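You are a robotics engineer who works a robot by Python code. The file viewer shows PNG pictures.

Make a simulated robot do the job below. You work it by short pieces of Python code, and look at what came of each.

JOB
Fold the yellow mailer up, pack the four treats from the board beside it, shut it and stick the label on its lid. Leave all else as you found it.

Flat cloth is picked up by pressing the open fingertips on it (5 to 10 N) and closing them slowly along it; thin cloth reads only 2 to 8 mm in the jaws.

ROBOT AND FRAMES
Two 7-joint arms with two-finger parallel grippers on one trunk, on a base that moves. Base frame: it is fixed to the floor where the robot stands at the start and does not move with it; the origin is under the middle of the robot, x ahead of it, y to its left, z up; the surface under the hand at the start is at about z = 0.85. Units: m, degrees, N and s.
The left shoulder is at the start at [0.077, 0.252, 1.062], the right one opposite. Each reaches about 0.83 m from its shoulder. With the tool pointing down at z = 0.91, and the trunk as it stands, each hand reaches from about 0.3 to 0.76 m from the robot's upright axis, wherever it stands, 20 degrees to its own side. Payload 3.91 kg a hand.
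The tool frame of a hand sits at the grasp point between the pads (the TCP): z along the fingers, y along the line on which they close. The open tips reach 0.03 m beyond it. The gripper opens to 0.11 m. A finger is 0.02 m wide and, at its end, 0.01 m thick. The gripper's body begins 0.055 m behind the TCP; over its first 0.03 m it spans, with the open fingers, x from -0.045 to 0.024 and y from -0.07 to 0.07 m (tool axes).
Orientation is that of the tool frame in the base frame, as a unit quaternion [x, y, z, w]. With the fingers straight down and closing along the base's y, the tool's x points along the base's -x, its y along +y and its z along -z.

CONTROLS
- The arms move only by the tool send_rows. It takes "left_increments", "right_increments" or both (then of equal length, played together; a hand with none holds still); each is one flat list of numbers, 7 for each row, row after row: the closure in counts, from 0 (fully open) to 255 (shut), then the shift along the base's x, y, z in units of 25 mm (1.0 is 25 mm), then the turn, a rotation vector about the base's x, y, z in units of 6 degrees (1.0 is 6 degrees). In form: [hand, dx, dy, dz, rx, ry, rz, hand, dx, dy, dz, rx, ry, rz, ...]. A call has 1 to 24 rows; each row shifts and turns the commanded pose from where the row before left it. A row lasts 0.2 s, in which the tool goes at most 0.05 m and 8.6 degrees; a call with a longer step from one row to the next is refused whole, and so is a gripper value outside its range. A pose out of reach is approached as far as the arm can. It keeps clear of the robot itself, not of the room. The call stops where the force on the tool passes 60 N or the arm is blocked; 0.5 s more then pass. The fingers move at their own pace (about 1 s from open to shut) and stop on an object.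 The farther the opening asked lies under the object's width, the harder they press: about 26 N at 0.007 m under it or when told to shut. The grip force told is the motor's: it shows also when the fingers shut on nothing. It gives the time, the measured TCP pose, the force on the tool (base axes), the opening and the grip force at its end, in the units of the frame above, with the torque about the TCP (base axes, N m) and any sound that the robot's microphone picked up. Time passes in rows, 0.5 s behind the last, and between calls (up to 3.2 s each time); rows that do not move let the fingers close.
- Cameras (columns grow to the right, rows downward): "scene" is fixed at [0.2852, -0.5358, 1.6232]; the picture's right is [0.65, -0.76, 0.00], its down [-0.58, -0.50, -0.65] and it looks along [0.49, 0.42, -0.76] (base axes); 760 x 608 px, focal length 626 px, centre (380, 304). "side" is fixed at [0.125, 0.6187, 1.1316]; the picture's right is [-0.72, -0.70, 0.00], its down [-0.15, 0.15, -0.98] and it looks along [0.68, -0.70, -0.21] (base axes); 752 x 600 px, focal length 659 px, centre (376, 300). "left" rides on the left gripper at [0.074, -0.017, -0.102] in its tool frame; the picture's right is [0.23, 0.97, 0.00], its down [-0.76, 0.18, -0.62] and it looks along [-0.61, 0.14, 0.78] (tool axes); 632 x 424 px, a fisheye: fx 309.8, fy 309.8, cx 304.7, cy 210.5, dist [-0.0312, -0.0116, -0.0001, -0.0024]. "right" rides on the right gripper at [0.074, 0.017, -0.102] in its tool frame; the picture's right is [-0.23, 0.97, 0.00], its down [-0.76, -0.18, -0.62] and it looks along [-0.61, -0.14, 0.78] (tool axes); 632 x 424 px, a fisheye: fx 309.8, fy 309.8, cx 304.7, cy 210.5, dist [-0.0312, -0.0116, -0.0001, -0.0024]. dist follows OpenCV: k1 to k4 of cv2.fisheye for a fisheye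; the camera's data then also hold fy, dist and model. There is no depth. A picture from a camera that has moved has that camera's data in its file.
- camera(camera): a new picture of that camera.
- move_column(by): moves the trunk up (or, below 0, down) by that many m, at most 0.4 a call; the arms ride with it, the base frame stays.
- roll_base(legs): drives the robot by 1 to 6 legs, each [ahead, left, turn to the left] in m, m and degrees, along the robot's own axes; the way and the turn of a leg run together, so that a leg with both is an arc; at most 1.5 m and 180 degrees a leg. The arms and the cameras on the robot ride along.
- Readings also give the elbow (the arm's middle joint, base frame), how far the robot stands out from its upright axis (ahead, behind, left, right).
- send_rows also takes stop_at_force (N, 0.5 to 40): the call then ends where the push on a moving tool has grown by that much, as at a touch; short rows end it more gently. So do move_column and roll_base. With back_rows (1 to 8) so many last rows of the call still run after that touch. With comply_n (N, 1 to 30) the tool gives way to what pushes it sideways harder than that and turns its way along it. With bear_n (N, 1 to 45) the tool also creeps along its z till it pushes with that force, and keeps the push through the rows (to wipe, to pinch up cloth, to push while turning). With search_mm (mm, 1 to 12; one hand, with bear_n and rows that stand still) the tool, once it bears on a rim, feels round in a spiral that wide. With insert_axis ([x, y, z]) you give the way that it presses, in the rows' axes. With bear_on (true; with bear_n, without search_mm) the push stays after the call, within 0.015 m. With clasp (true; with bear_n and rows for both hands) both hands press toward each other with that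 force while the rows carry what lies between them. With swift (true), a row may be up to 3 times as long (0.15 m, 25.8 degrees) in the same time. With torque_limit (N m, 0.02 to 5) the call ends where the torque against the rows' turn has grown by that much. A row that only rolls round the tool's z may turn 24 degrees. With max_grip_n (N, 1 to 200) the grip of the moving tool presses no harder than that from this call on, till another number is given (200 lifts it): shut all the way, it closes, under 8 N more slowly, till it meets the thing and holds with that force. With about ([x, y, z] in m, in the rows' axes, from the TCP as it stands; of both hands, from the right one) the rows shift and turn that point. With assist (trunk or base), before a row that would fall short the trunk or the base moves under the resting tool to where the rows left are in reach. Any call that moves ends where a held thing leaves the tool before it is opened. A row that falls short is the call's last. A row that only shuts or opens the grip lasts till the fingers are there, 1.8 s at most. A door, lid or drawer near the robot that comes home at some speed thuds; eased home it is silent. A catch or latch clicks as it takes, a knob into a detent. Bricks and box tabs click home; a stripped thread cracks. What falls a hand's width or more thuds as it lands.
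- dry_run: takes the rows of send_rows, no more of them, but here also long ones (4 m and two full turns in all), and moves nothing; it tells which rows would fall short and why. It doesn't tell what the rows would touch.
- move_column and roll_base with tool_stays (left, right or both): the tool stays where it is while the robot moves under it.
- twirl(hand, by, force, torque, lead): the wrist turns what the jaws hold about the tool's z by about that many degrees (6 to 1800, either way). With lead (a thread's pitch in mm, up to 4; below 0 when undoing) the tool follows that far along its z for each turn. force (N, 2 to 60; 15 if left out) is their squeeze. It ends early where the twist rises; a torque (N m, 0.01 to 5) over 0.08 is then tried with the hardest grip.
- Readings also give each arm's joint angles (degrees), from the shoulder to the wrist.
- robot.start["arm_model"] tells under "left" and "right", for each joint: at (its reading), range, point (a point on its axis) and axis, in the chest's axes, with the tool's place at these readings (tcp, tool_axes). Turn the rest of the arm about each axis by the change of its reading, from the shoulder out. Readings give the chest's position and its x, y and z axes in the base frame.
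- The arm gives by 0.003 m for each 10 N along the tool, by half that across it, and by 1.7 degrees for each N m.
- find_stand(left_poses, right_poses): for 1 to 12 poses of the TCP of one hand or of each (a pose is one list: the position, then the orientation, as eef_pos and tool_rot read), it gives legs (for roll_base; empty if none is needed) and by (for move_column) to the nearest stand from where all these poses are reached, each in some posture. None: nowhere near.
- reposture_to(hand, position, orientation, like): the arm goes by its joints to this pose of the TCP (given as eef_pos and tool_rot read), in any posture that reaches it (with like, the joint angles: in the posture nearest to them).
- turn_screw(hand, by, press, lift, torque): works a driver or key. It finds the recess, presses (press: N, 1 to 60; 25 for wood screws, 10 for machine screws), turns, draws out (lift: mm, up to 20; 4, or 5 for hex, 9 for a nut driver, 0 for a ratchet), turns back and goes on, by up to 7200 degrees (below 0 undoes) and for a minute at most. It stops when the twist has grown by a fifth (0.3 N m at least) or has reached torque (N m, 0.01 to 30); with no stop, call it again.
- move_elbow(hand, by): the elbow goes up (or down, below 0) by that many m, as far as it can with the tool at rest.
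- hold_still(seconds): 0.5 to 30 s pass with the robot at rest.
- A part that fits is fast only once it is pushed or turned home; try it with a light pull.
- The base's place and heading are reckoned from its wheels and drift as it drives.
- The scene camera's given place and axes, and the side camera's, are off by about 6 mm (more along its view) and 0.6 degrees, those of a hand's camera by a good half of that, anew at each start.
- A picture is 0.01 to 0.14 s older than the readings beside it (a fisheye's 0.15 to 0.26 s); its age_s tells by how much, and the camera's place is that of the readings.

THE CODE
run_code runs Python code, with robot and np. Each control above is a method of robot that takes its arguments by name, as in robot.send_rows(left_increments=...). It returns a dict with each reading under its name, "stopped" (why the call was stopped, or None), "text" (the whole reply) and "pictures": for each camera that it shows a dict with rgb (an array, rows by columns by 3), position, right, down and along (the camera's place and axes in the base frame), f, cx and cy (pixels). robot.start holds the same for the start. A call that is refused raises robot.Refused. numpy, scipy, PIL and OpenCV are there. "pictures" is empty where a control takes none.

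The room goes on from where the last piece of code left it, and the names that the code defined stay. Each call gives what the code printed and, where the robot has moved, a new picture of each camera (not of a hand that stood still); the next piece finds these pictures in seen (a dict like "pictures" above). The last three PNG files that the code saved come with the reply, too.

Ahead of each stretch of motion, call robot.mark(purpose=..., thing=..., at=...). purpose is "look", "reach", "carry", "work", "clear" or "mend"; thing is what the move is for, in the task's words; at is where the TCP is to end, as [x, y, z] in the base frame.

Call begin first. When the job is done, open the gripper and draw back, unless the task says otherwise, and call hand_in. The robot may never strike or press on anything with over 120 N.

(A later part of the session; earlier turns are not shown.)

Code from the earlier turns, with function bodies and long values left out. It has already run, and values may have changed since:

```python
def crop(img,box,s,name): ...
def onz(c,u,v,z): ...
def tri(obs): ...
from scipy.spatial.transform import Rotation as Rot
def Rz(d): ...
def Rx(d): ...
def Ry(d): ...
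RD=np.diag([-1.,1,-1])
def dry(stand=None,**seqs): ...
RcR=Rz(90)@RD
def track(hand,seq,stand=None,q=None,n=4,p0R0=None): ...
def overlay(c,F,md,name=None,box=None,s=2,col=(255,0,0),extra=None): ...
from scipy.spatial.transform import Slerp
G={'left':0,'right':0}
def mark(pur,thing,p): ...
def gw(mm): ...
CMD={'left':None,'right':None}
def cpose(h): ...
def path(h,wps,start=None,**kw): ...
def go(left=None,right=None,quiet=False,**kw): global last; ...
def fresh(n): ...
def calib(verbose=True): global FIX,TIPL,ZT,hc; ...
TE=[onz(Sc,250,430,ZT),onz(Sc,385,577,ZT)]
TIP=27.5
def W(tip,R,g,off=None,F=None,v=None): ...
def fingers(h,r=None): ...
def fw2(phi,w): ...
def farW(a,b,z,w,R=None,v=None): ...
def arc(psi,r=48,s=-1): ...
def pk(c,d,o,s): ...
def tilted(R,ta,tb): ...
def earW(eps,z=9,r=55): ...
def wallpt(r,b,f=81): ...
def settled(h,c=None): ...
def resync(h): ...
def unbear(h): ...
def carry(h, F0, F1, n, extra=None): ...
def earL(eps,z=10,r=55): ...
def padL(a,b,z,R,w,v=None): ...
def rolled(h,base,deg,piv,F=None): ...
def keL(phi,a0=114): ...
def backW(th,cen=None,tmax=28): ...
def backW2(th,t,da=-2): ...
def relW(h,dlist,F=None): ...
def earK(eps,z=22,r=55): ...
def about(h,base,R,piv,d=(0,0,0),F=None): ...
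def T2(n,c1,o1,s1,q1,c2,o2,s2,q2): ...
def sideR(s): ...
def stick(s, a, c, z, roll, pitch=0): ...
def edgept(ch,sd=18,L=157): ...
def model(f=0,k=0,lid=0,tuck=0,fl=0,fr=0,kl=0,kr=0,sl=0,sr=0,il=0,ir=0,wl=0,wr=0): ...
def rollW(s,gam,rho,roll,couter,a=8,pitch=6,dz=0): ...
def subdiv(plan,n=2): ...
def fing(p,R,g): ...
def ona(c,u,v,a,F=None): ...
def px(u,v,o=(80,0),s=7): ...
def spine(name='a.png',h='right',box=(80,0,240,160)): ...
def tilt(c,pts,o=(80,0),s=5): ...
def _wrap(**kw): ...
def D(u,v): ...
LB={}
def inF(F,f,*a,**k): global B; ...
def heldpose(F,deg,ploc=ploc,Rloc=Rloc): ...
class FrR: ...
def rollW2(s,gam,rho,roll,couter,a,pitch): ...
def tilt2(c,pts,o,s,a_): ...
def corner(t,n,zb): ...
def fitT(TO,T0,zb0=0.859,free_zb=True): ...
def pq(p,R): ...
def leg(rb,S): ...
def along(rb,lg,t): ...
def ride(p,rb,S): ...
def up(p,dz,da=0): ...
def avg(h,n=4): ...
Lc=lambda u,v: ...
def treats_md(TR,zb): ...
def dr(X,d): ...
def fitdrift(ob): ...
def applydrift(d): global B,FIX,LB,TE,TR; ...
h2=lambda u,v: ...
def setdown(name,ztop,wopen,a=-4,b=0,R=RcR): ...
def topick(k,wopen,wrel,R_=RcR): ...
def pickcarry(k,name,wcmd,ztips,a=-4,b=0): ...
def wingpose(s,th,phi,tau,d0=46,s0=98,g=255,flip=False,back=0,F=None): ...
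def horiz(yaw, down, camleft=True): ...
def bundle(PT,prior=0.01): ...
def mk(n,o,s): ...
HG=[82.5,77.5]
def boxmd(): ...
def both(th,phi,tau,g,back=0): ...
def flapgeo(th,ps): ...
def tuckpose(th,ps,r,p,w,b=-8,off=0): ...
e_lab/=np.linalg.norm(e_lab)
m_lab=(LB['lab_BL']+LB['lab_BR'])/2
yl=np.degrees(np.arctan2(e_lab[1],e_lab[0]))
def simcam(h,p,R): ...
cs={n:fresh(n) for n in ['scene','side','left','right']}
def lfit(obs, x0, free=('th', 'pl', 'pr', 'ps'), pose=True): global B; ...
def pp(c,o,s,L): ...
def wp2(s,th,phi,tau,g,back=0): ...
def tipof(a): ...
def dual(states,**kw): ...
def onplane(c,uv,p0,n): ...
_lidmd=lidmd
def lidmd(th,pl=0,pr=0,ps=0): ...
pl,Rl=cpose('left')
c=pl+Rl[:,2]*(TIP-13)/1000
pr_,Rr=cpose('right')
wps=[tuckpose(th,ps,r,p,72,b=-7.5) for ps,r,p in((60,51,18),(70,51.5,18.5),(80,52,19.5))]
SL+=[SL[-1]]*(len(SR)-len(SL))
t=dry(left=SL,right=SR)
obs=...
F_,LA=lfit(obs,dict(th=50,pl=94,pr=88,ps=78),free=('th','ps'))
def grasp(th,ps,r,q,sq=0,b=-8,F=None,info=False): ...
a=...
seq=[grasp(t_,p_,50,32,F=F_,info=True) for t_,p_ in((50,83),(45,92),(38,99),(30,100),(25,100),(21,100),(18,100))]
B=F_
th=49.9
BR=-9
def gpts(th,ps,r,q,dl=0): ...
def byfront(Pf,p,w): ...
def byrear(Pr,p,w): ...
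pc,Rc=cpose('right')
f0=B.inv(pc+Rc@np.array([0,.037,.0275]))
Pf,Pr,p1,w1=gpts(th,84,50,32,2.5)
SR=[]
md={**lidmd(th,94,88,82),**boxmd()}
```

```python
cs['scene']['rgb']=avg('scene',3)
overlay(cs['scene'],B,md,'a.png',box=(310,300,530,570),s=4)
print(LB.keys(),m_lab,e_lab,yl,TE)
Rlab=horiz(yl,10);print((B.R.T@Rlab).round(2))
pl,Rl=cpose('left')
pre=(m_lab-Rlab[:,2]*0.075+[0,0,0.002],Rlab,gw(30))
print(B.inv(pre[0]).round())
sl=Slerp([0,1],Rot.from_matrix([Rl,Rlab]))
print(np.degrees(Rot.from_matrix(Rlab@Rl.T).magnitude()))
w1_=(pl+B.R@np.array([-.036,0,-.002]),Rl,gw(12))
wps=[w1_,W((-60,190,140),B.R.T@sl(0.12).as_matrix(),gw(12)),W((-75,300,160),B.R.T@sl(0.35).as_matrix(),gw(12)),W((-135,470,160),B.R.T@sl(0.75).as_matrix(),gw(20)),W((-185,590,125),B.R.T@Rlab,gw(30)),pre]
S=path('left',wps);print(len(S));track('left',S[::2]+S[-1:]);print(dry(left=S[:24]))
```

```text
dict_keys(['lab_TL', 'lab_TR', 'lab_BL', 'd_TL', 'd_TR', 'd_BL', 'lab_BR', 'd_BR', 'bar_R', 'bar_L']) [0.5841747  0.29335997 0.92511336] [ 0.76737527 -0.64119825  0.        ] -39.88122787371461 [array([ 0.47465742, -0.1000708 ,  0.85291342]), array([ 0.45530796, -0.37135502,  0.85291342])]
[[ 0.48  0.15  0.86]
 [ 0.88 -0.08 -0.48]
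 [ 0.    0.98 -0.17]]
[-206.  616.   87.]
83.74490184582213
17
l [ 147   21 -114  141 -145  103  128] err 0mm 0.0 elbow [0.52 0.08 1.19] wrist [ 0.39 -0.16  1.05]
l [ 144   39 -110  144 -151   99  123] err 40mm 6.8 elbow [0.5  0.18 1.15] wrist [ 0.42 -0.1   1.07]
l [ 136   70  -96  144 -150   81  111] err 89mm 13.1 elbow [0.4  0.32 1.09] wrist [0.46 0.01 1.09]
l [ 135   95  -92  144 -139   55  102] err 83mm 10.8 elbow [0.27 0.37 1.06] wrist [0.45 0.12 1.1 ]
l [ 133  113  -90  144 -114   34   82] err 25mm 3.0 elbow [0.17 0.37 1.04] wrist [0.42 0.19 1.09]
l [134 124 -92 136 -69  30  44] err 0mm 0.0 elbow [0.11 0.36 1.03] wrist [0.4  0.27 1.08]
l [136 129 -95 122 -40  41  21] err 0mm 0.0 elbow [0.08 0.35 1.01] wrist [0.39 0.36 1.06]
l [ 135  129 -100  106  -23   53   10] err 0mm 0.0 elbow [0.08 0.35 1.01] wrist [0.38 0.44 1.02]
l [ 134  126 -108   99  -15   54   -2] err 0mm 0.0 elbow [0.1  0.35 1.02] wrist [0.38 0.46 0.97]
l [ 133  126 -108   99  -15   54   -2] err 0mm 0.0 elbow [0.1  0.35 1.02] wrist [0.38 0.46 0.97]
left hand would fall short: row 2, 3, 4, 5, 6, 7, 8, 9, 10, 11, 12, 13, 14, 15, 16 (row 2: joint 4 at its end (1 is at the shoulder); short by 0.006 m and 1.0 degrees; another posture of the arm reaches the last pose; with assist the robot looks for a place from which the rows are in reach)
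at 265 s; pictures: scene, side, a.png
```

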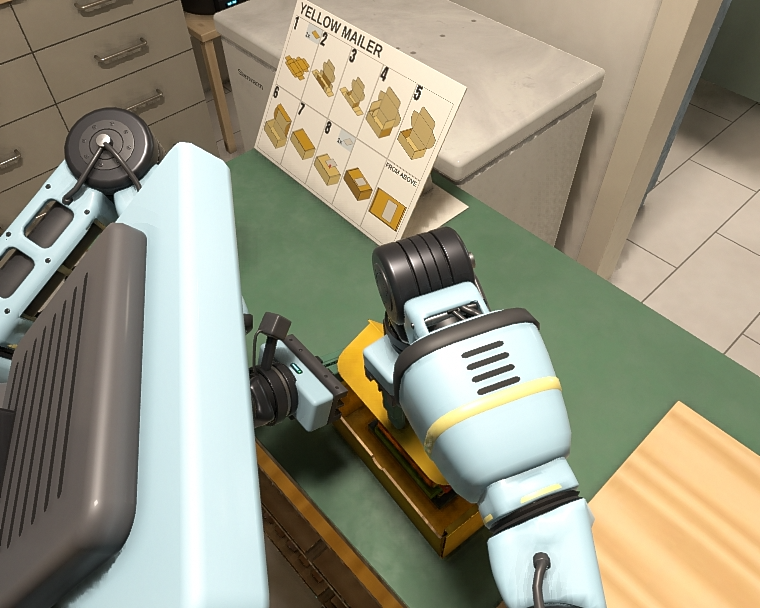

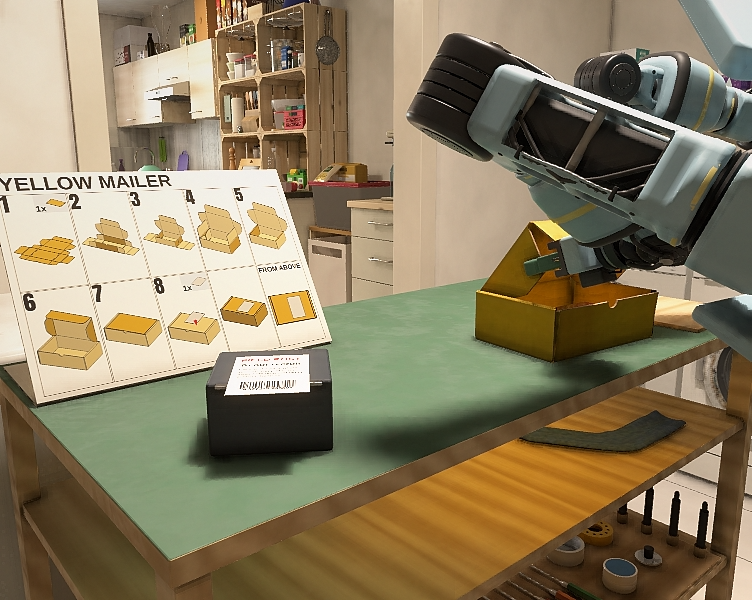

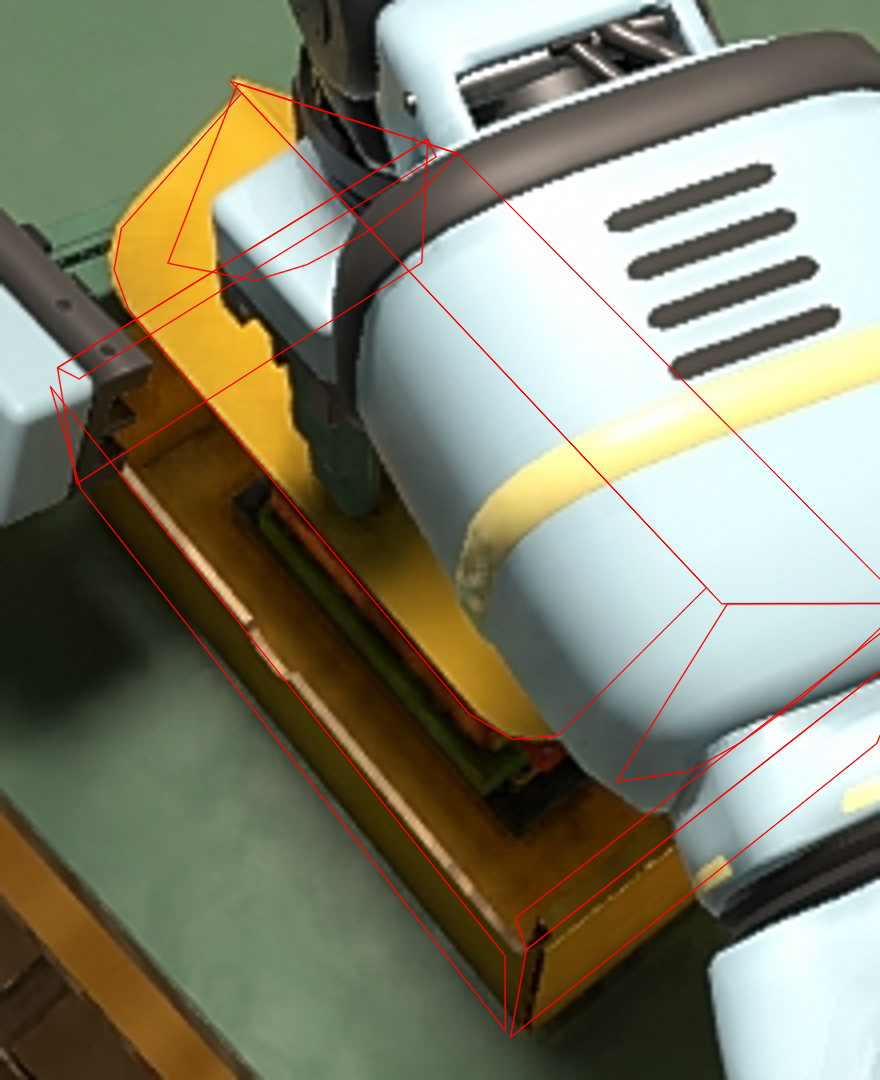

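```python
obs=pp('scene',(310,300),4,[('front',1,522,1022),('front',2,519,946),('lid',3,234,82),('tuck',5,110,268),('tuck',2,520,738)])+pp('side',(440,140),3.5,[('lid',3,311,291),('side1',1,124,693),('side1',0,396,778),('front',1,745,688),('top1',2,127,527)])+pp('left',(0,0),1.6,[('lid',3,540,67),('top1',2,447,178)])+pp('right',(0,0),1.6,[('lid',1,231,44)])
F_,LA=lfit(obs,dict(th=50,pl=94,pr=88,ps=80),free=('th','ps'))
fg=F_.inv(fingers('right'));ft=(fg[0]+fg[2])/2;rt=(fg[4]+fg[6])/2;h,t,n=flapgeo(LA['th'],LA['ps']);a=np.radians(LA['th'])
print('front r,off',((ft[[0,2]]-h)@t).round(1),((ft[[0,2]]-h)@n).round(1),'rear q,off',((h-rt[[0,2]])@[-np.cos(a),np.sin(a)]).round(1),((rt[[0,2]]-h)@[np.sin(a),np.cos(a)]).round(1),ft.round(1),rt.round(1))
pl,Rl=cpose('left')
w1_=(pl+B.R@np.array([-.030,0.001,0.0]),B.R@Ry(2)@B.R.T@Rl,gw(12))
Rf=Rz(180)@RD
wps=[w1_,W((-46,160,134),Rx(-5)@Ry(-57)@Rf,gw(12)),W((-32,225,146),Rx(-20)@Ry(-42)@Rf,gw(12)),W((-20,290,140),Rx(-40)@Ry(-25)@Rf,gw(12))]
S=path('left',wps);print(len(S));q=track('left',S[::2]+S[-1:]);print(dry(left=S[:24]))
sl=Slerp([0,1],Rot.from_matrix([wps[-1][1],Rlab]));print(np.degrees(Rot.from_matrix(Rlab@wps[-1][1].T).magnitude()))
wps2=wps+[W((-80,450,160),B.R.T@sl(0.5).as_matrix(),gw(20)),W((-175,590,130),B.R.T@sl(0.95).as_matrix(),gw(30)),pre]
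S2=path('left',wps2);print(len(S2));track('left',S2[len(S)::2]+S2[-1:],q=q);print(dry(left=S2[::2]+S2[-1:]))
```

```text
shift [ 2.7 -0.4  0. ] 0.88 {'th': 49.6, 'pl': 94.0, 'pr': 88.0, 'ps': 76.9} [-0.8  1.5  0.9  2.  -0.4  0.4  0.3  0.2 -0.2 -1.3  0.   1.9  0.5  1.3
 -0.8  0.8 -3.3  0.4  0.8  2.2 -0.1 -0.4  3.4 -3.9  0.2  1.9]
front r,off 50.7 2.3 rear q,off 25.2 2.3 [-58.8  -9.4 168.1] [  5.2 -10.1 171.7]
10
l [ 148   22 -113  141 -143  101  127] err 0mm 0.0 elbow [0.52 0.09 1.19] wrist [ 0.39 -0.16  1.06]
l [ 141   46  -97  144 -134   89  104] err 5mm 0.8 elbow [0.49 0.21 1.14] wrist [ 0.43 -0.09  1.11]
l [ 136   62  -86  140 -117   74   89] err 0mm 0.0 elbow [0.44 0.28 1.11] wrist [ 0.47 -0.02  1.14]
l [135  72 -84 131 -98  62  72] err 0mm 0.0 elbow [0.39 0.32 1.09] wrist [0.52 0.05 1.15]
l [131  77 -84 120 -75  57  51] err 0mm 0.0 elbow [0.37 0.34 1.08] wrist [0.57 0.11 1.15]
l [130  78 -84 117 -69  57  46] err 0mm 0.0 elbow [0.37 0.34 1.08] wrist [0.58 0.13 1.14]
left hand would fall short: row 3 (row 3: joint 4 at its end (1 is at the shoulder); short by 0.02 m and 3.0 degrees; another posture of the arm reaches the last pose; with assist the robot looks for a place from which the rows are in reach)
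55.45224052796033
20
l [128  89 -83 117 -62  52  41] err 0mm 0.0 elbow [0.31 0.36 1.07] wrist [0.56 0.19 1.13]
l [128 103 -85 115 -49  50  30] err 0mm 0.0 elbow [0.23 0.38 1.06] wrist [0.52 0.28 1.11]
l [130 113 -89 111 -36  51  20] err 0mm 0.0 elbow [0.17 0.37 1.05] wrist [0.47 0.36 1.09]
l [133 123 -95 105 -27  55  12] err 0mm 0.0 elbow [0.12 0.36 1.03] wrist [0.42 0.43 1.05]
l [ 135  127 -104  101  -19   55    4] err 0mm 0.0 elbow [0.1  0.35 1.01] wrist [0.39 0.46 1.  ]
l [ 134  126 -108   99  -15   54   -2] err 0mm 0.0 elbow [0.1  0.35 1.02] wrist [0.38 0.46 0.97]
every row is in reach
at 265 s; pictures: scene, side
```

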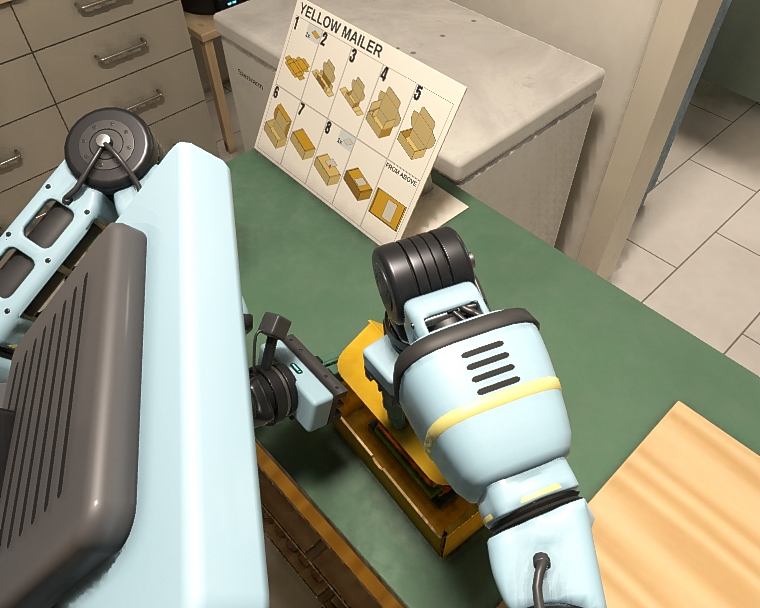

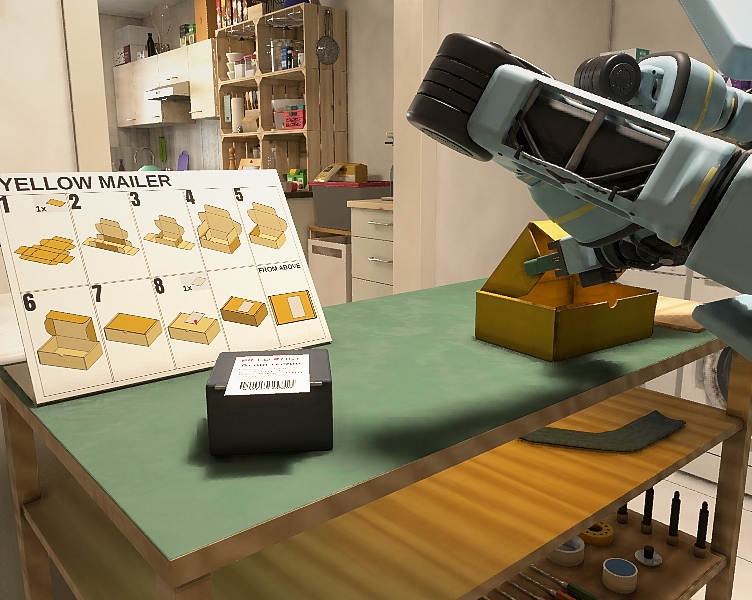

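```python
B=F_
pl,Rl=cpose('left')
dn=B.R@np.array([-.001,0,-.004])
w1_=(pl+dn+B.R@np.array([-.028,0.001,0.002]),B.R@Ry(2)@B.R.T@Rl,gw(12))
wps=[w1_,W((-50,128,126),Rx(-1)@Ry(-56)@Rf,gw(12)),W((-38,178,140),Rx(-9)@Ry(-42)@Rf,gw(12)),W((-26,238,146),Rx(-25)@Ry(-32)@Rf,gw(12)),W((-20,290,140),Rx(-40)@Ry(-25)@Rf,gw(12))]
G0=G['left'];G['left']=gw(12)
SL=[(pl+dn*k,Rl,gw(12)) for k in(0.5,1,1)]+path('left',wps,start=(pl+dn,Rl));G['left']=G0
print([tuple(int(v) for v in tipof(a).round()) for a in SL])
t=dry(left=SL);print(t)
if 'every row is in reach' in t:
    mark('clear','yellow mailer (left wing)',SL[-1][0])
    go(left=SL)
    print(B.inv(fingers('right')).round(1)[[0,4]])
    for n in ['scene','side','left','right']: cs[n]=fresh(n)
    md={**lidmd(48,88,88,80),**boxmd()}
    overlay(cs['scene'],B,md,'a.png',box=(310,300,560,570),s=3.6)
    overlay(cs['left'],B,md,'b.png',s=1.6)
    overlay(cs['right'],B,md,'c.png',s=1.6)
```

```text
[(-18, 105, 121), (-19, 105, 119), (-19, 105, 119), (-45, 105, 120), (-49, 115, 122), (-50, 128, 126), (-47, 147, 132), (-40, 170, 139), (-35, 192, 142), (-30, 214, 145), (-26, 236, 146), (-23, 258, 145), (-21, 279, 142), (-20, 290, 140)]
every row is in reach
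t 268.5 stopped None
left tcp [-32.  308.  163.2] tip [-20.3 292.  144.1] z [ 0.42 -0.58 -0.69] F [ 0.4 -0.1 -0.4] T [-0.03 -0.02 -0.02] w 0.0119 g 0.1 q [140  78 -94 117 -69  55  46] el [0.36 0.34 1.09]
right tcp [-29.5  -9.4 189.6] tip [-28.6  -9.4 162.1] z [ 0.03 -0.   -1.  ] F [-1.2  1.5  2.8] T [ 0.06  0.12 -0.07] w 0.0606 g 1.0 q [142  14 -87  86 106 -99 -17] el [ 0.41 -0.56  1.17]
  > stops so far: 1, the hardest at 86 N
[[-59.8   1.  161. ]
 [  2.8   0.2 163.2]]
at 269 s; pictures: scene, right, left, side, a.png, b.png, c.png
```

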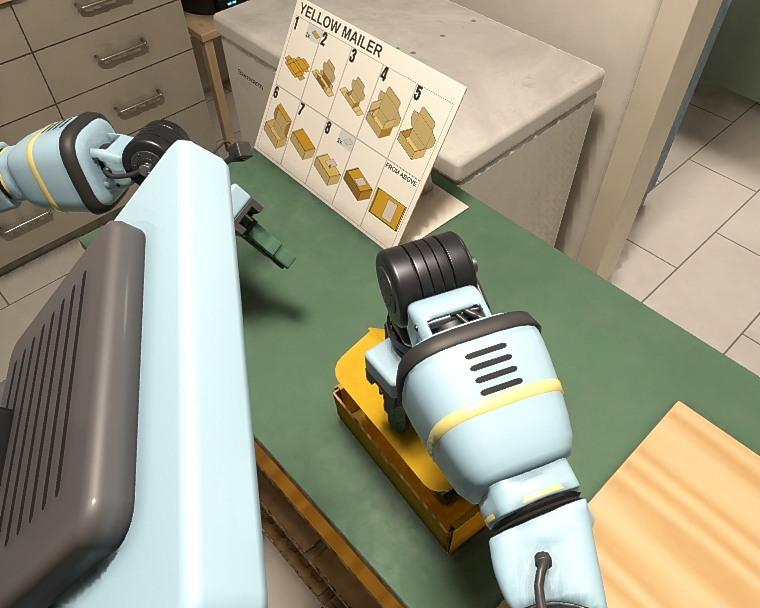

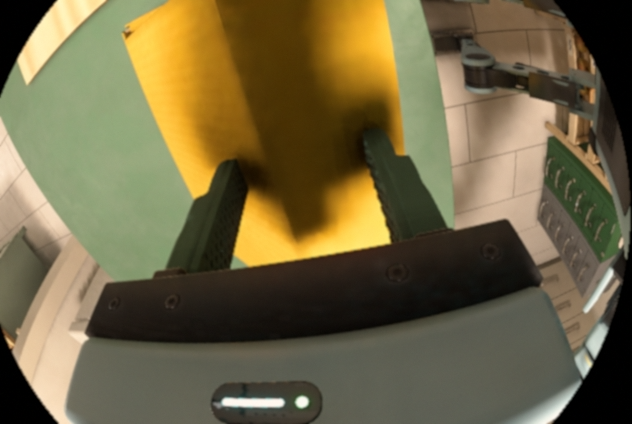

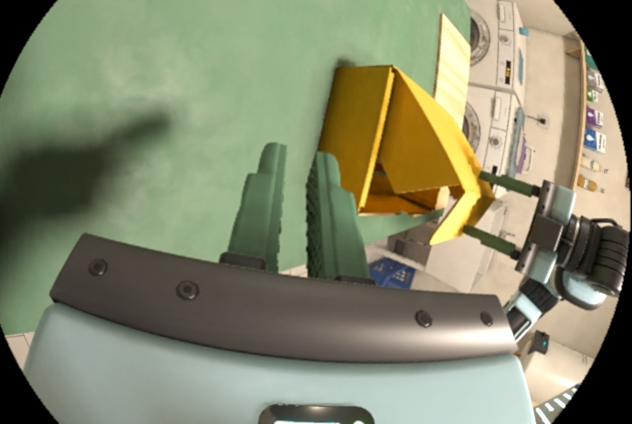

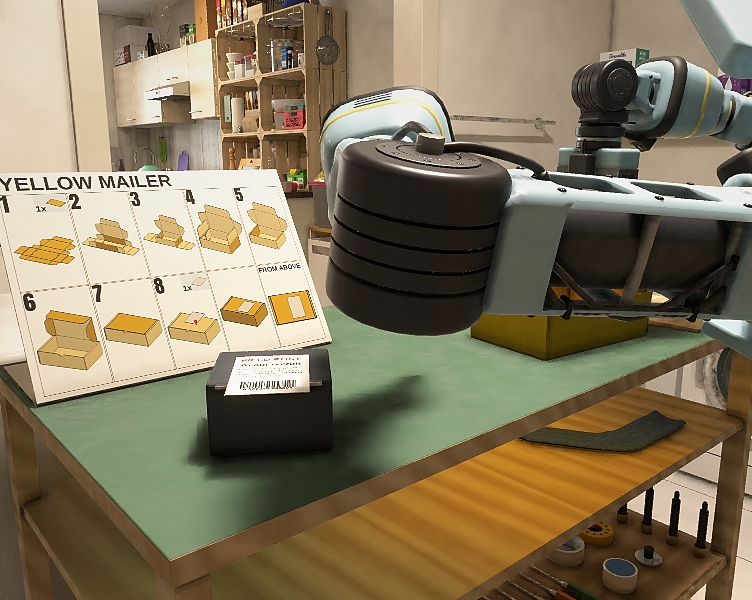

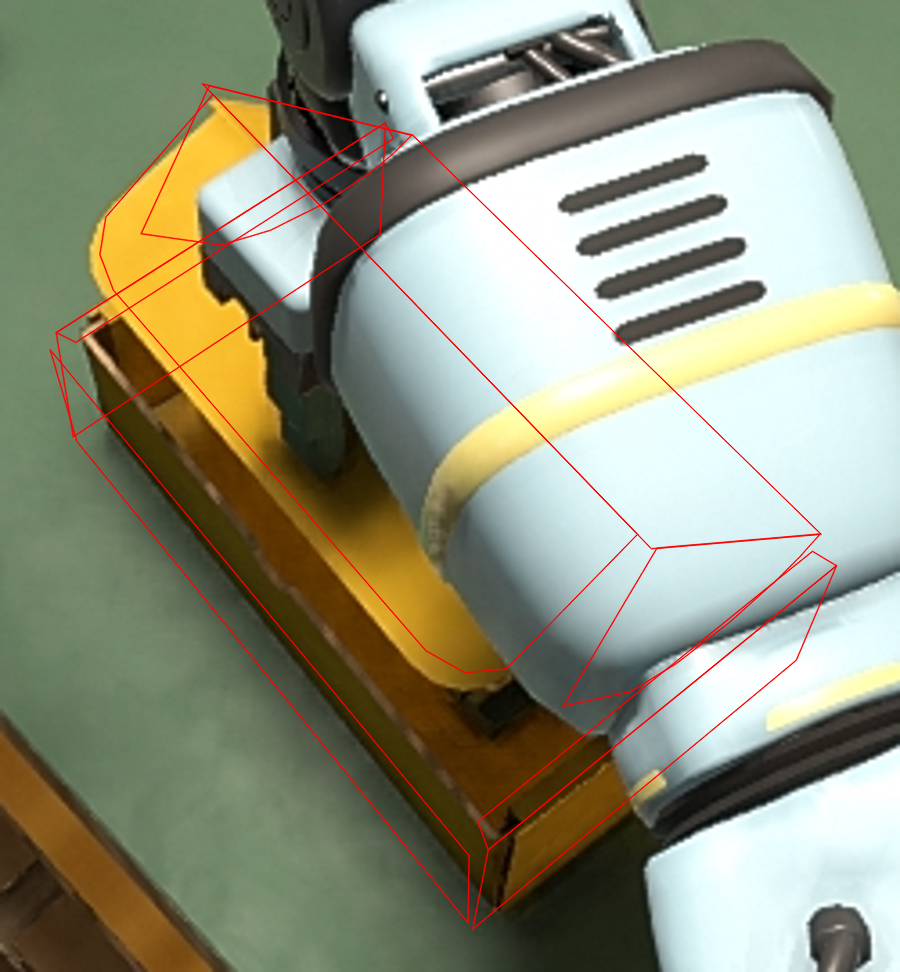

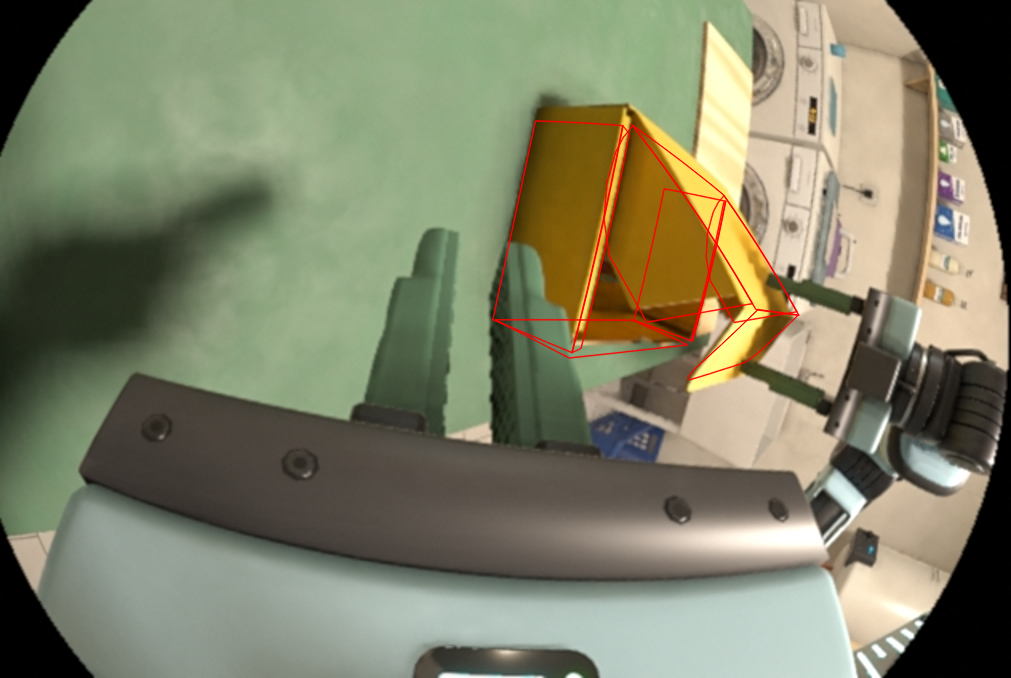

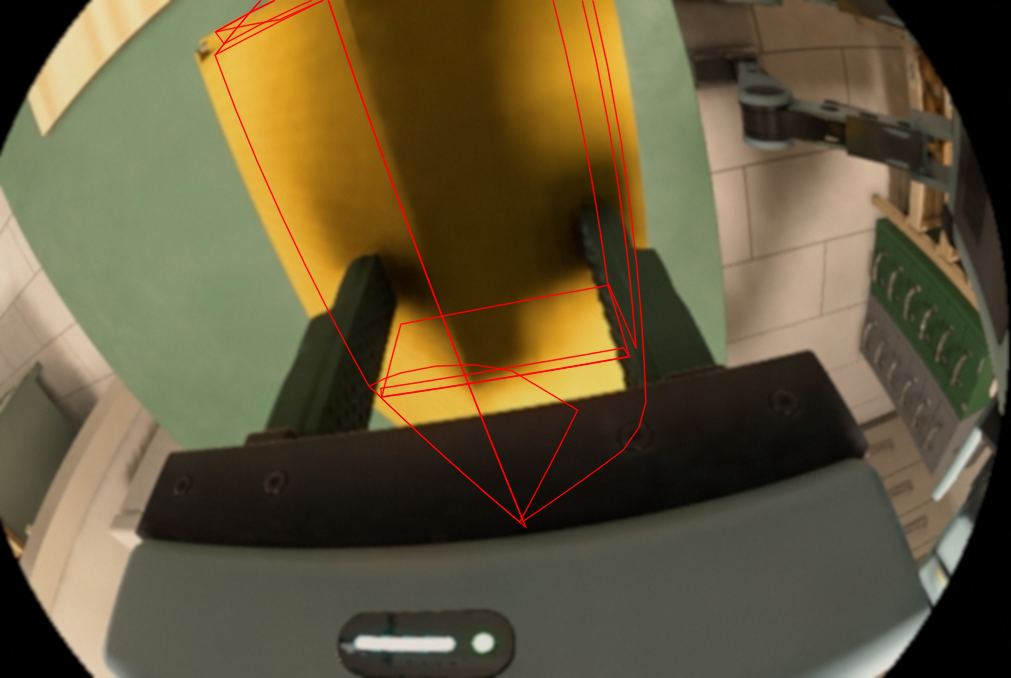

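```python
for n in ['scene','side','left','right']: cs[n]['rgb']=avg(n,3)
crop(cs['left']['rgb'],(300,40,540,280),4,'a.png')
crop(cs['scene']['rgb'],(320,310,520,570),4,'b.png')
crop(cs['side']['rgb'],(455,290,665,370),4.5,'c.png')
for nm,uv in dict(near=(396,256),left=(254,146),foot=(468,209)).items():
    X=onz(cs['scene'],*uv,ZT);print(nm,X.round(3),B.inv(X).round())
X,e=tri([(cs['scene'],467,88),(cs['side'],276,169)]);print('card top',X.round(3),B.inv(X).round(),e)
```

```text
near [ 0.865 -0.028  0.853] [198. 315.   0.]
left [0.908 0.402 0.853] [164. 746.   0.]
foot [ 1.045 -0.048  0.853] [379. 328.   0.]
card top [ 1.007 -0.043  1.118] [341. 326. 265.] [array([-0. , -0.7]), array([0.3, 0.5])]
at 269 s; pictures: a.png, b.png, c.png
```

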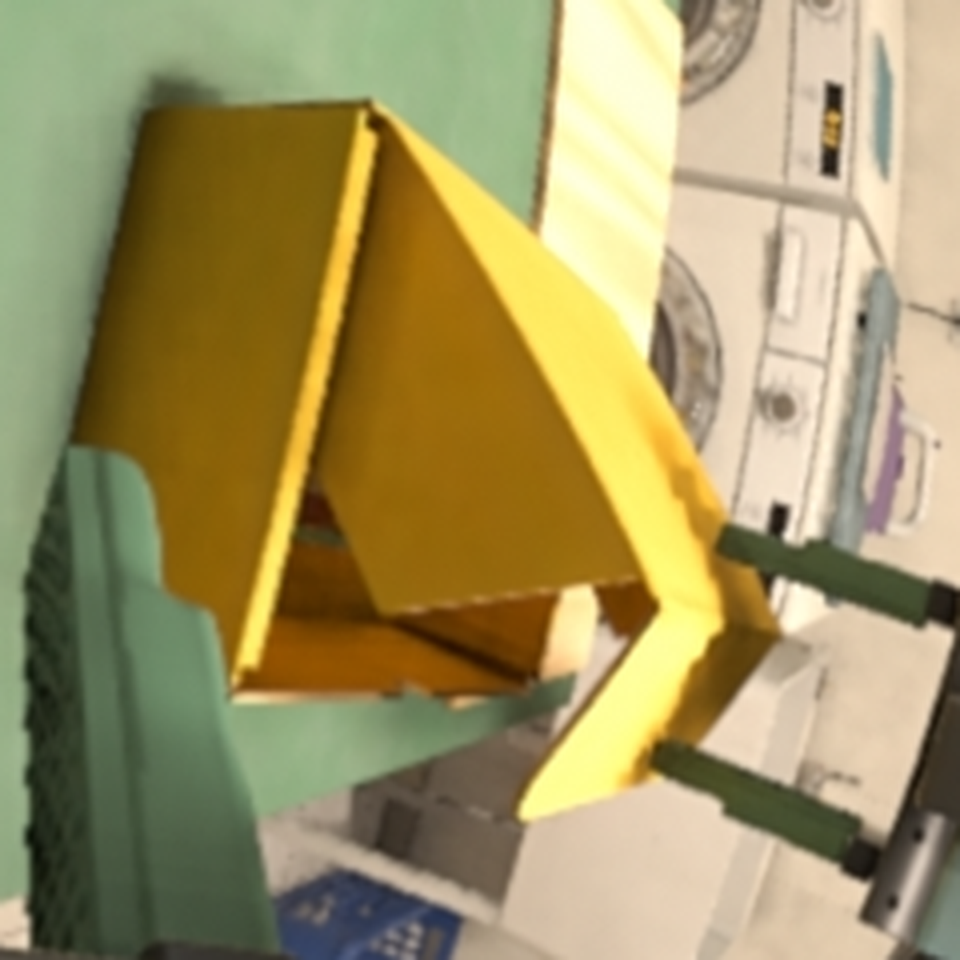

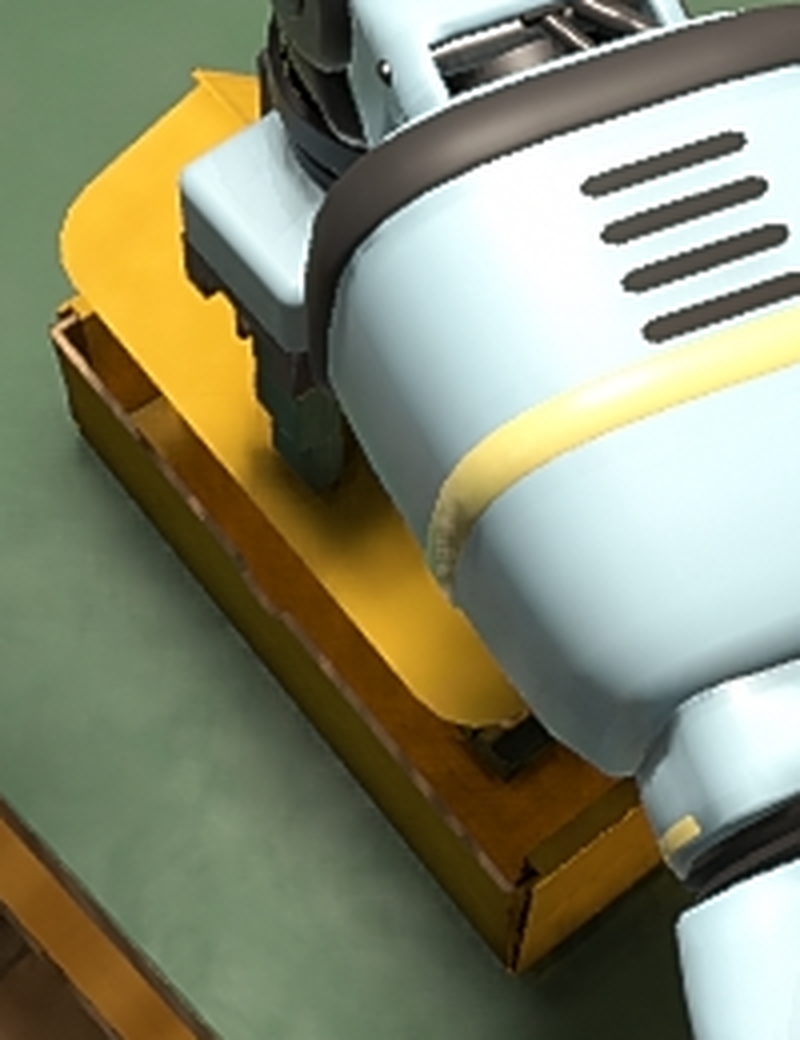

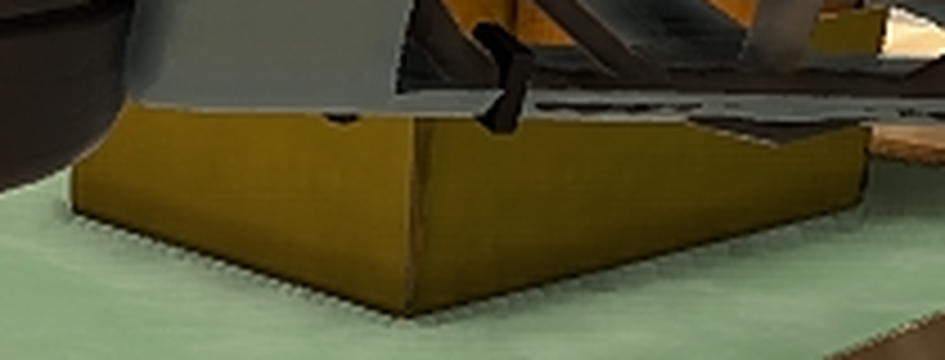

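```python
obs=pp('left',(300,40),4,[('side1',1,147,113),('top1',2,361,113),('top1',3,238,680),('lid',3,656,603),('lid',2,775,630),('tuck',5,524,806),('wingL',6,384,613)])+pp('scene',(320,310),4,[('front',3,55,328),('front',0,78,428),('front',1,508,966),('front',2,509,895),('lid',3,197,73),('tuck',5,63,250),('tuck',2,480,724)])+pp('side',(455,290),4.5,[('side1',1,76,208),('side1',0,403,314),('front',1,860,199)])
F_,LA=lfit(obs,dict(th=43,pl=88,pr=88,ps=62),free=('th','ps','pl'))
def contacts(F,A):
    fg=F.inv(fingers('right'));ft=(fg[0]+fg[2])/2;rt=(fg[4]+fg[6])/2;h,t,n=flapgeo(A['th'],A['ps']);a=np.radians(A['th'])
    print('front r,off',((ft[[0,2]]-h)@t).round(1),((ft[[0,2]]-h)@n).round(1),'rear q,off',((h-rt[[0,2]])@[-np.cos(a),np.sin(a)]).round(1),((rt[[0,2]]-h)@[np.sin(a),np.cos(a)]).round(1),ft.round(1),rt.round(1),'crease',h.round(1),'flap tip',(h+t*69.5).round(1))
contacts(F_,LA)
B=F_
md={**lidmd(**LA),**boxmd()}
overlay(cs['left'],B,md,'a.png',box=(300,40,540,280),s=4)
Rb=Rx(-15)@Ry(8)@Rf
wps=[W((70,235,130),Rx(-36)@Ry(-12)@Rf,gw(35)),W((112,140,105),Rx(-26)@Ry(2)@Rf,gw(60)),W((112,52,66),Rb,gw(80)),W((93,32,52),Rb,gw(80),v=0.02)]
S=path('left',wps);print(len(S));track('left',S[::2]+S[-1:]);print(dry(left=S))
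def handpts(h,a,w):
    sy=-1 if h=='left' else 1
    P={'cam':(89,17*sy,-102),'dark1':(-90,25,-75),'dark2':(-90,-25,-75),'b1':(-45,70,-55),'b2':(-45,-70,-55),'b3':(24,70,-55),'b4':(24,-70,-55),'t1':(-10,w/2+5,27.5),'t2':(-10,-w/2-5,27.5)}
    return {k:B.inv(a[0]+a[1]@np.array(v)/1000).round().astype(int).tolist() for k,v in P.items()}
for a in S[1::2]+S[-1:]: print(handpts('left',a,110*(1-a[2]/255)))
```

```text
shift [11.3 -2.4  0. ] -0.75 {'th': 42.3, 'pl': 87.2, 'pr': 88.0, 'ps': 62.8} [ 1.5 -1.2  2.2  0.3  1.3 -0.9 -0.2 -2.4 -0.1 -1.8 -0.4 -1.5  0.2 -3.3
 -2.   1.1 -0.2  2.2 -0.3  1.3  0.7 -0.9 -0.2  0.6  0.1 -0.5 -7.2 -0.7
 -0.3  0.8  2.7  1.  -0.4  1.9]
front r,off 47.5 1.2 rear q,off 22.0 2.1 [-71.1  -7.6 161. ] [ -8.5  -7.5 163.2] crease [-26.2 176.5] flap tip [-91.3 152.2]
11
l [136  73 -91 111 -67  58  44] err 0mm 0.0 elbow [0.39 0.32 1.09] wrist [0.61 0.11 1.15]
l [134  55 -92  90 -61  65  36] err 0mm 0.0 elbow [0.47 0.25 1.11] wrist [0.7  0.06 1.15]
l [134  37 -93  70 -59  76  33] err 0mm 0.0 elbow [0.52 0.16 1.12] wrist [ 0.76 -0.03  1.16]
l [133  17 -97  48 -58  85  30] err 0mm 0.0 elbow [0.54 0.05 1.12] wrist [ 0.79 -0.13  1.15]
l [ 131   -3 -103   25  -57   92   27] err 0mm 0.0 elbow [ 0.53 -0.06  1.11] wrist [ 0.78 -0.23  1.13]
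l [ 132    1 -104   39  -56   87   34] err 0mm 0.0 elbow [ 0.53 -0.04  1.11] wrist [ 0.76 -0.25  1.11]
l [ 132    1 -104   39  -56   87   34] err 0mm 0.0 elbow [ 0.53 -0.04  1.11] wrist [ 0.76 -0.25  1.11]
every row is in reach
{'cam': [70, 376, 245], 'dark1': [-90, 291, 206], 'dark2': [-91, 331, 175], 'b1': [-41, 253, 230], 'b2': [-42, 364, 144], 'b3': [24, 267, 247], 'b4': [23, 378, 161], 't1': [18, 254, 144], 't2': [18, 281, 123]}
{'cam': [144, 318, 235], 'dark1': [-28, 251, 212], 'dark2': [-28, 292, 184], 'b1': [20, 207, 228], 'b2': [19, 322, 149], 'b3': [88, 214, 237], 'b4': [87, 329, 158], 't1': [68, 202, 140], 't2': [68, 242, 112]}
{'cam': [198, 229, 216], 'dark1': [19, 179, 212], 'dark2': [19, 223, 189], 'b1': [64, 130, 215], 'b2': [64, 254, 150], 'b3': [133, 130, 215], 'b4': [133, 254, 150], 't1': [99, 125, 125], 't2': [99, 184, 94]}
{'cam': [217, 133, 187], 'dark1': [37, 90, 193], 'dark2': [36, 137, 177], 'b1': [79, 39, 185], 'b2': [79, 172, 139], 'b3': [148, 37, 178], 'b4': [148, 169, 132], 't1': [106, 38, 94], 't2': [106, 116, 67]}
{'cam': [207, 82, 163], 'dark1': [26, 41, 172], 'dark2': [26, 90, 159], 'b1': [68, -9, 159], 'b2': [68, 126, 123], 'b3': [136, -11, 150], 'b4': [136, 124, 113], 't1': [91, -7, 69], 't2': [91, 80, 45]}
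{'cam': [199, 78, 160], 'dark1': [18, 37, 169], 'dark2': [18, 86, 156], 'b1': [60, -13, 155], 'b2': [60, 122, 119], 'b3': [128, -15, 146], 'b4': [128, 120, 110], 't1': [83, -11, 65], 't2': [83, 76, 42]}
at 269 s; pictures: scene, side, a.png
```

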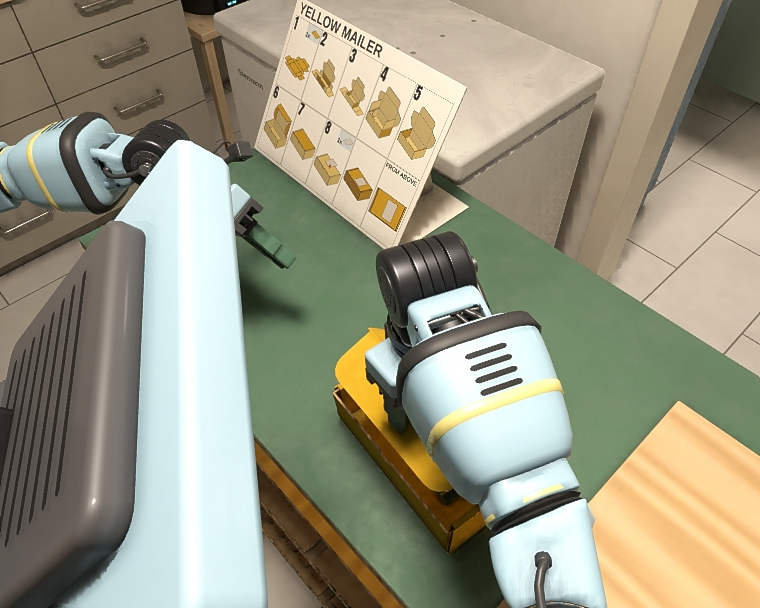

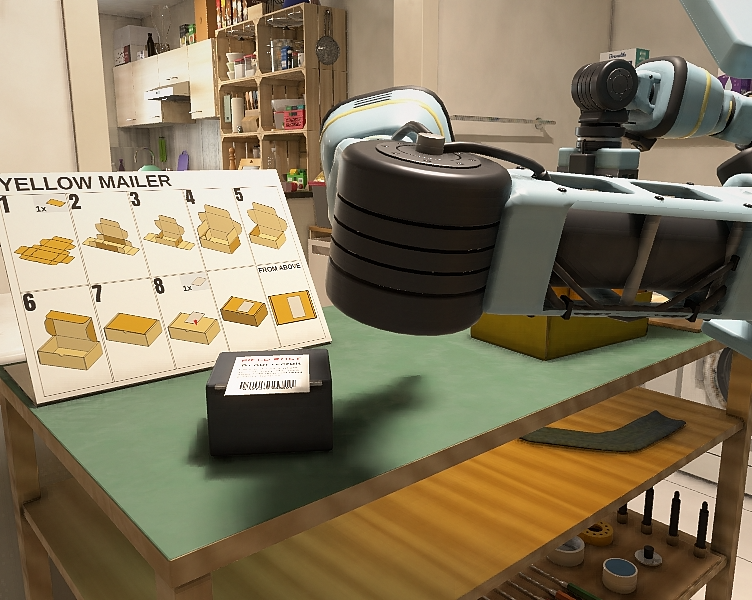

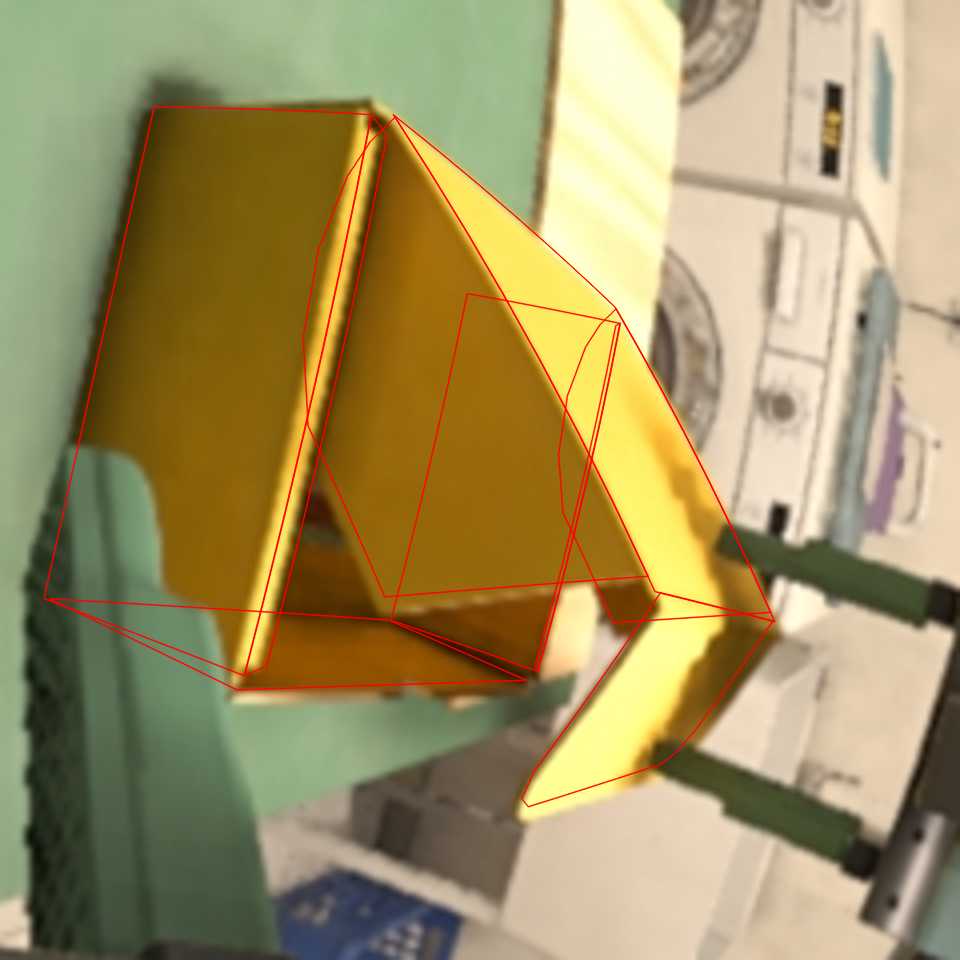

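```python
Rb=Rz(1.7)@Rx(-25)@Ry(7)@Rf
wps=[W((62,228,130),Rx(-37)@Ry(-13)@Rf,gw(35)),W((104,140,100),Rx(-31)@Ry(0)@Rf,gw(60)),W((106,58,58),Rx(-26)@Ry(5)@Rf,gw(70)),W((98,41,48),Rb,gw(70),v=0.015),W((90.5,40,48),Rb,gw(70),v=0.005)]
S=path('left',wps);print(len(S));track('left',S[::3]+S[-1:]);t=dry(left=S);print(t)
for a in S[3:]: print({k:v for k,v in handpts('left',a,110*(1-a[2]/255)).items() if k in('dark1','dark2','b2','t1','t2','cam')})
if 'every row is in reach' in t:
    mark('reach','yellow mailer (steady its back wall)',S[-1][0])
    go(left=S+[S[-1]]*2,max_grip_n=200)
    for n in ['scene','side','left','right']: cs[n]=fresh(n)
    overlay(cs['scene'],B,md,'a.png',box=(310,270,600,570),s=3.2)
    overlay(cs['left'],B,md,'b.png',s=1.6)
    overlay(cs['right'],B,md,'c.png',s=1.6)
```

```text
12
l [136  73 -91 111 -68  57  45] err 0mm 0.0 elbow [0.39 0.32 1.09] wrist [0.61 0.11 1.15]
l [134  47 -92  83 -60  68  36] err 0mm 0.0 elbow [0.49 0.22 1.11] wrist [0.72 0.02 1.15]
l [131  21 -95  56 -57  78  32] err 0mm 0.0 elbow [0.54 0.08 1.11] wrist [ 0.78 -0.12  1.13]
l [128  10 -97  48 -58  80  35] err 0mm 0.0 elbow [0.54 0.01 1.09] wrist [ 0.77 -0.2   1.1 ]
l [129  11 -97  51 -58  79  37] err 0mm 0.0 elbow [0.54 0.02 1.1 ] wrist [ 0.76 -0.2   1.1 ]
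every row is in reach
{'cam': [137, 311, 233], 'dark1': [-35, 242, 210], 'dark2': [-35, 282, 180], 'b2': [13, 312, 145], 't1': [63, 192, 139], 't2': [63, 232, 110]}
{'cam': [167, 270, 221], 'dark1': [-8, 211, 207], 'dark2': [-8, 252, 180], 'b2': [38, 281, 142], 't1': [81, 155, 131], 't2': [81, 204, 98]}
{'cam': [190, 228, 205], 'dark1': [12, 176, 202], 'dark2': [12, 219, 176], 'b2': [57, 248, 136], 't1': [93, 116, 120], 't2': [93, 174, 84]}
{'cam': [200, 184, 187], 'dark1': [21, 137, 189], 'dark2': [21, 180, 165], 'b2': [65, 209, 124], 't1': [97, 75, 103], 't2': [97, 139, 67]}
{'cam': [205, 142, 167], 'dark1': [25, 97, 173], 'dark2': [25, 142, 150], 'b2': [68, 171, 109], 't1': [98, 36, 83], 't2': [97, 105, 48]}
{'cam': [205, 119, 154], 'dark1': [24, 75, 164], 'dark2': [24, 120, 143], 'b2': [66, 150, 101], 't1': [94, 15, 72], 't2': [94, 87, 37]}
{'cam': [200, 109, 147], 'dark1': [20, 64, 161], 'dark2': [19, 109, 140], 'b2': [60, 140, 98], 't1': [89, 5, 66], 't2': [87, 77, 32]}
{'cam': [195, 108, 147], 'dark1': [15, 63, 161], 'dark2': [14, 108, 140], 'b2': [55, 139, 98], 't1': [84, 4, 66], 't2': [82, 76, 32]}
{'cam': [193, 108, 147], 'dark1': [13, 63, 161], 'dark2': [12, 108, 140], 'b2': [53, 139, 98], 't1': [82, 4, 66], 't2': [79, 76, 32]}
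t 271.4 stopped None
left tcp [94.7 51.7 75.5] tip [91.7 40.2 50.7] z [-0.11 -0.42 -0.9 ] F [ 4.1 -0.5 -0.1] T [ 0.   -0.07  0.15] w 0.0698 g 0.1 q [ 132   11 -102   51  -53   78   36] el [0.54 0.01 1.11]
right tcp [-40.7  -8.  189.4] tip [-39.8  -8.  161.9] z [ 0.03 -0.   -1.  ] F [-1.3 -0.5  2. ] T [-0.05  0.14  0.01] w 0.0606 g 1.4 q [142  14 -86  85 107 -99 -17] el [ 0.42 -0.56  1.17]
  > stops so far: 1, the hardest at 86 N
at 271 s; pictures: scene, left, side, a.png, b.png, c.png
```

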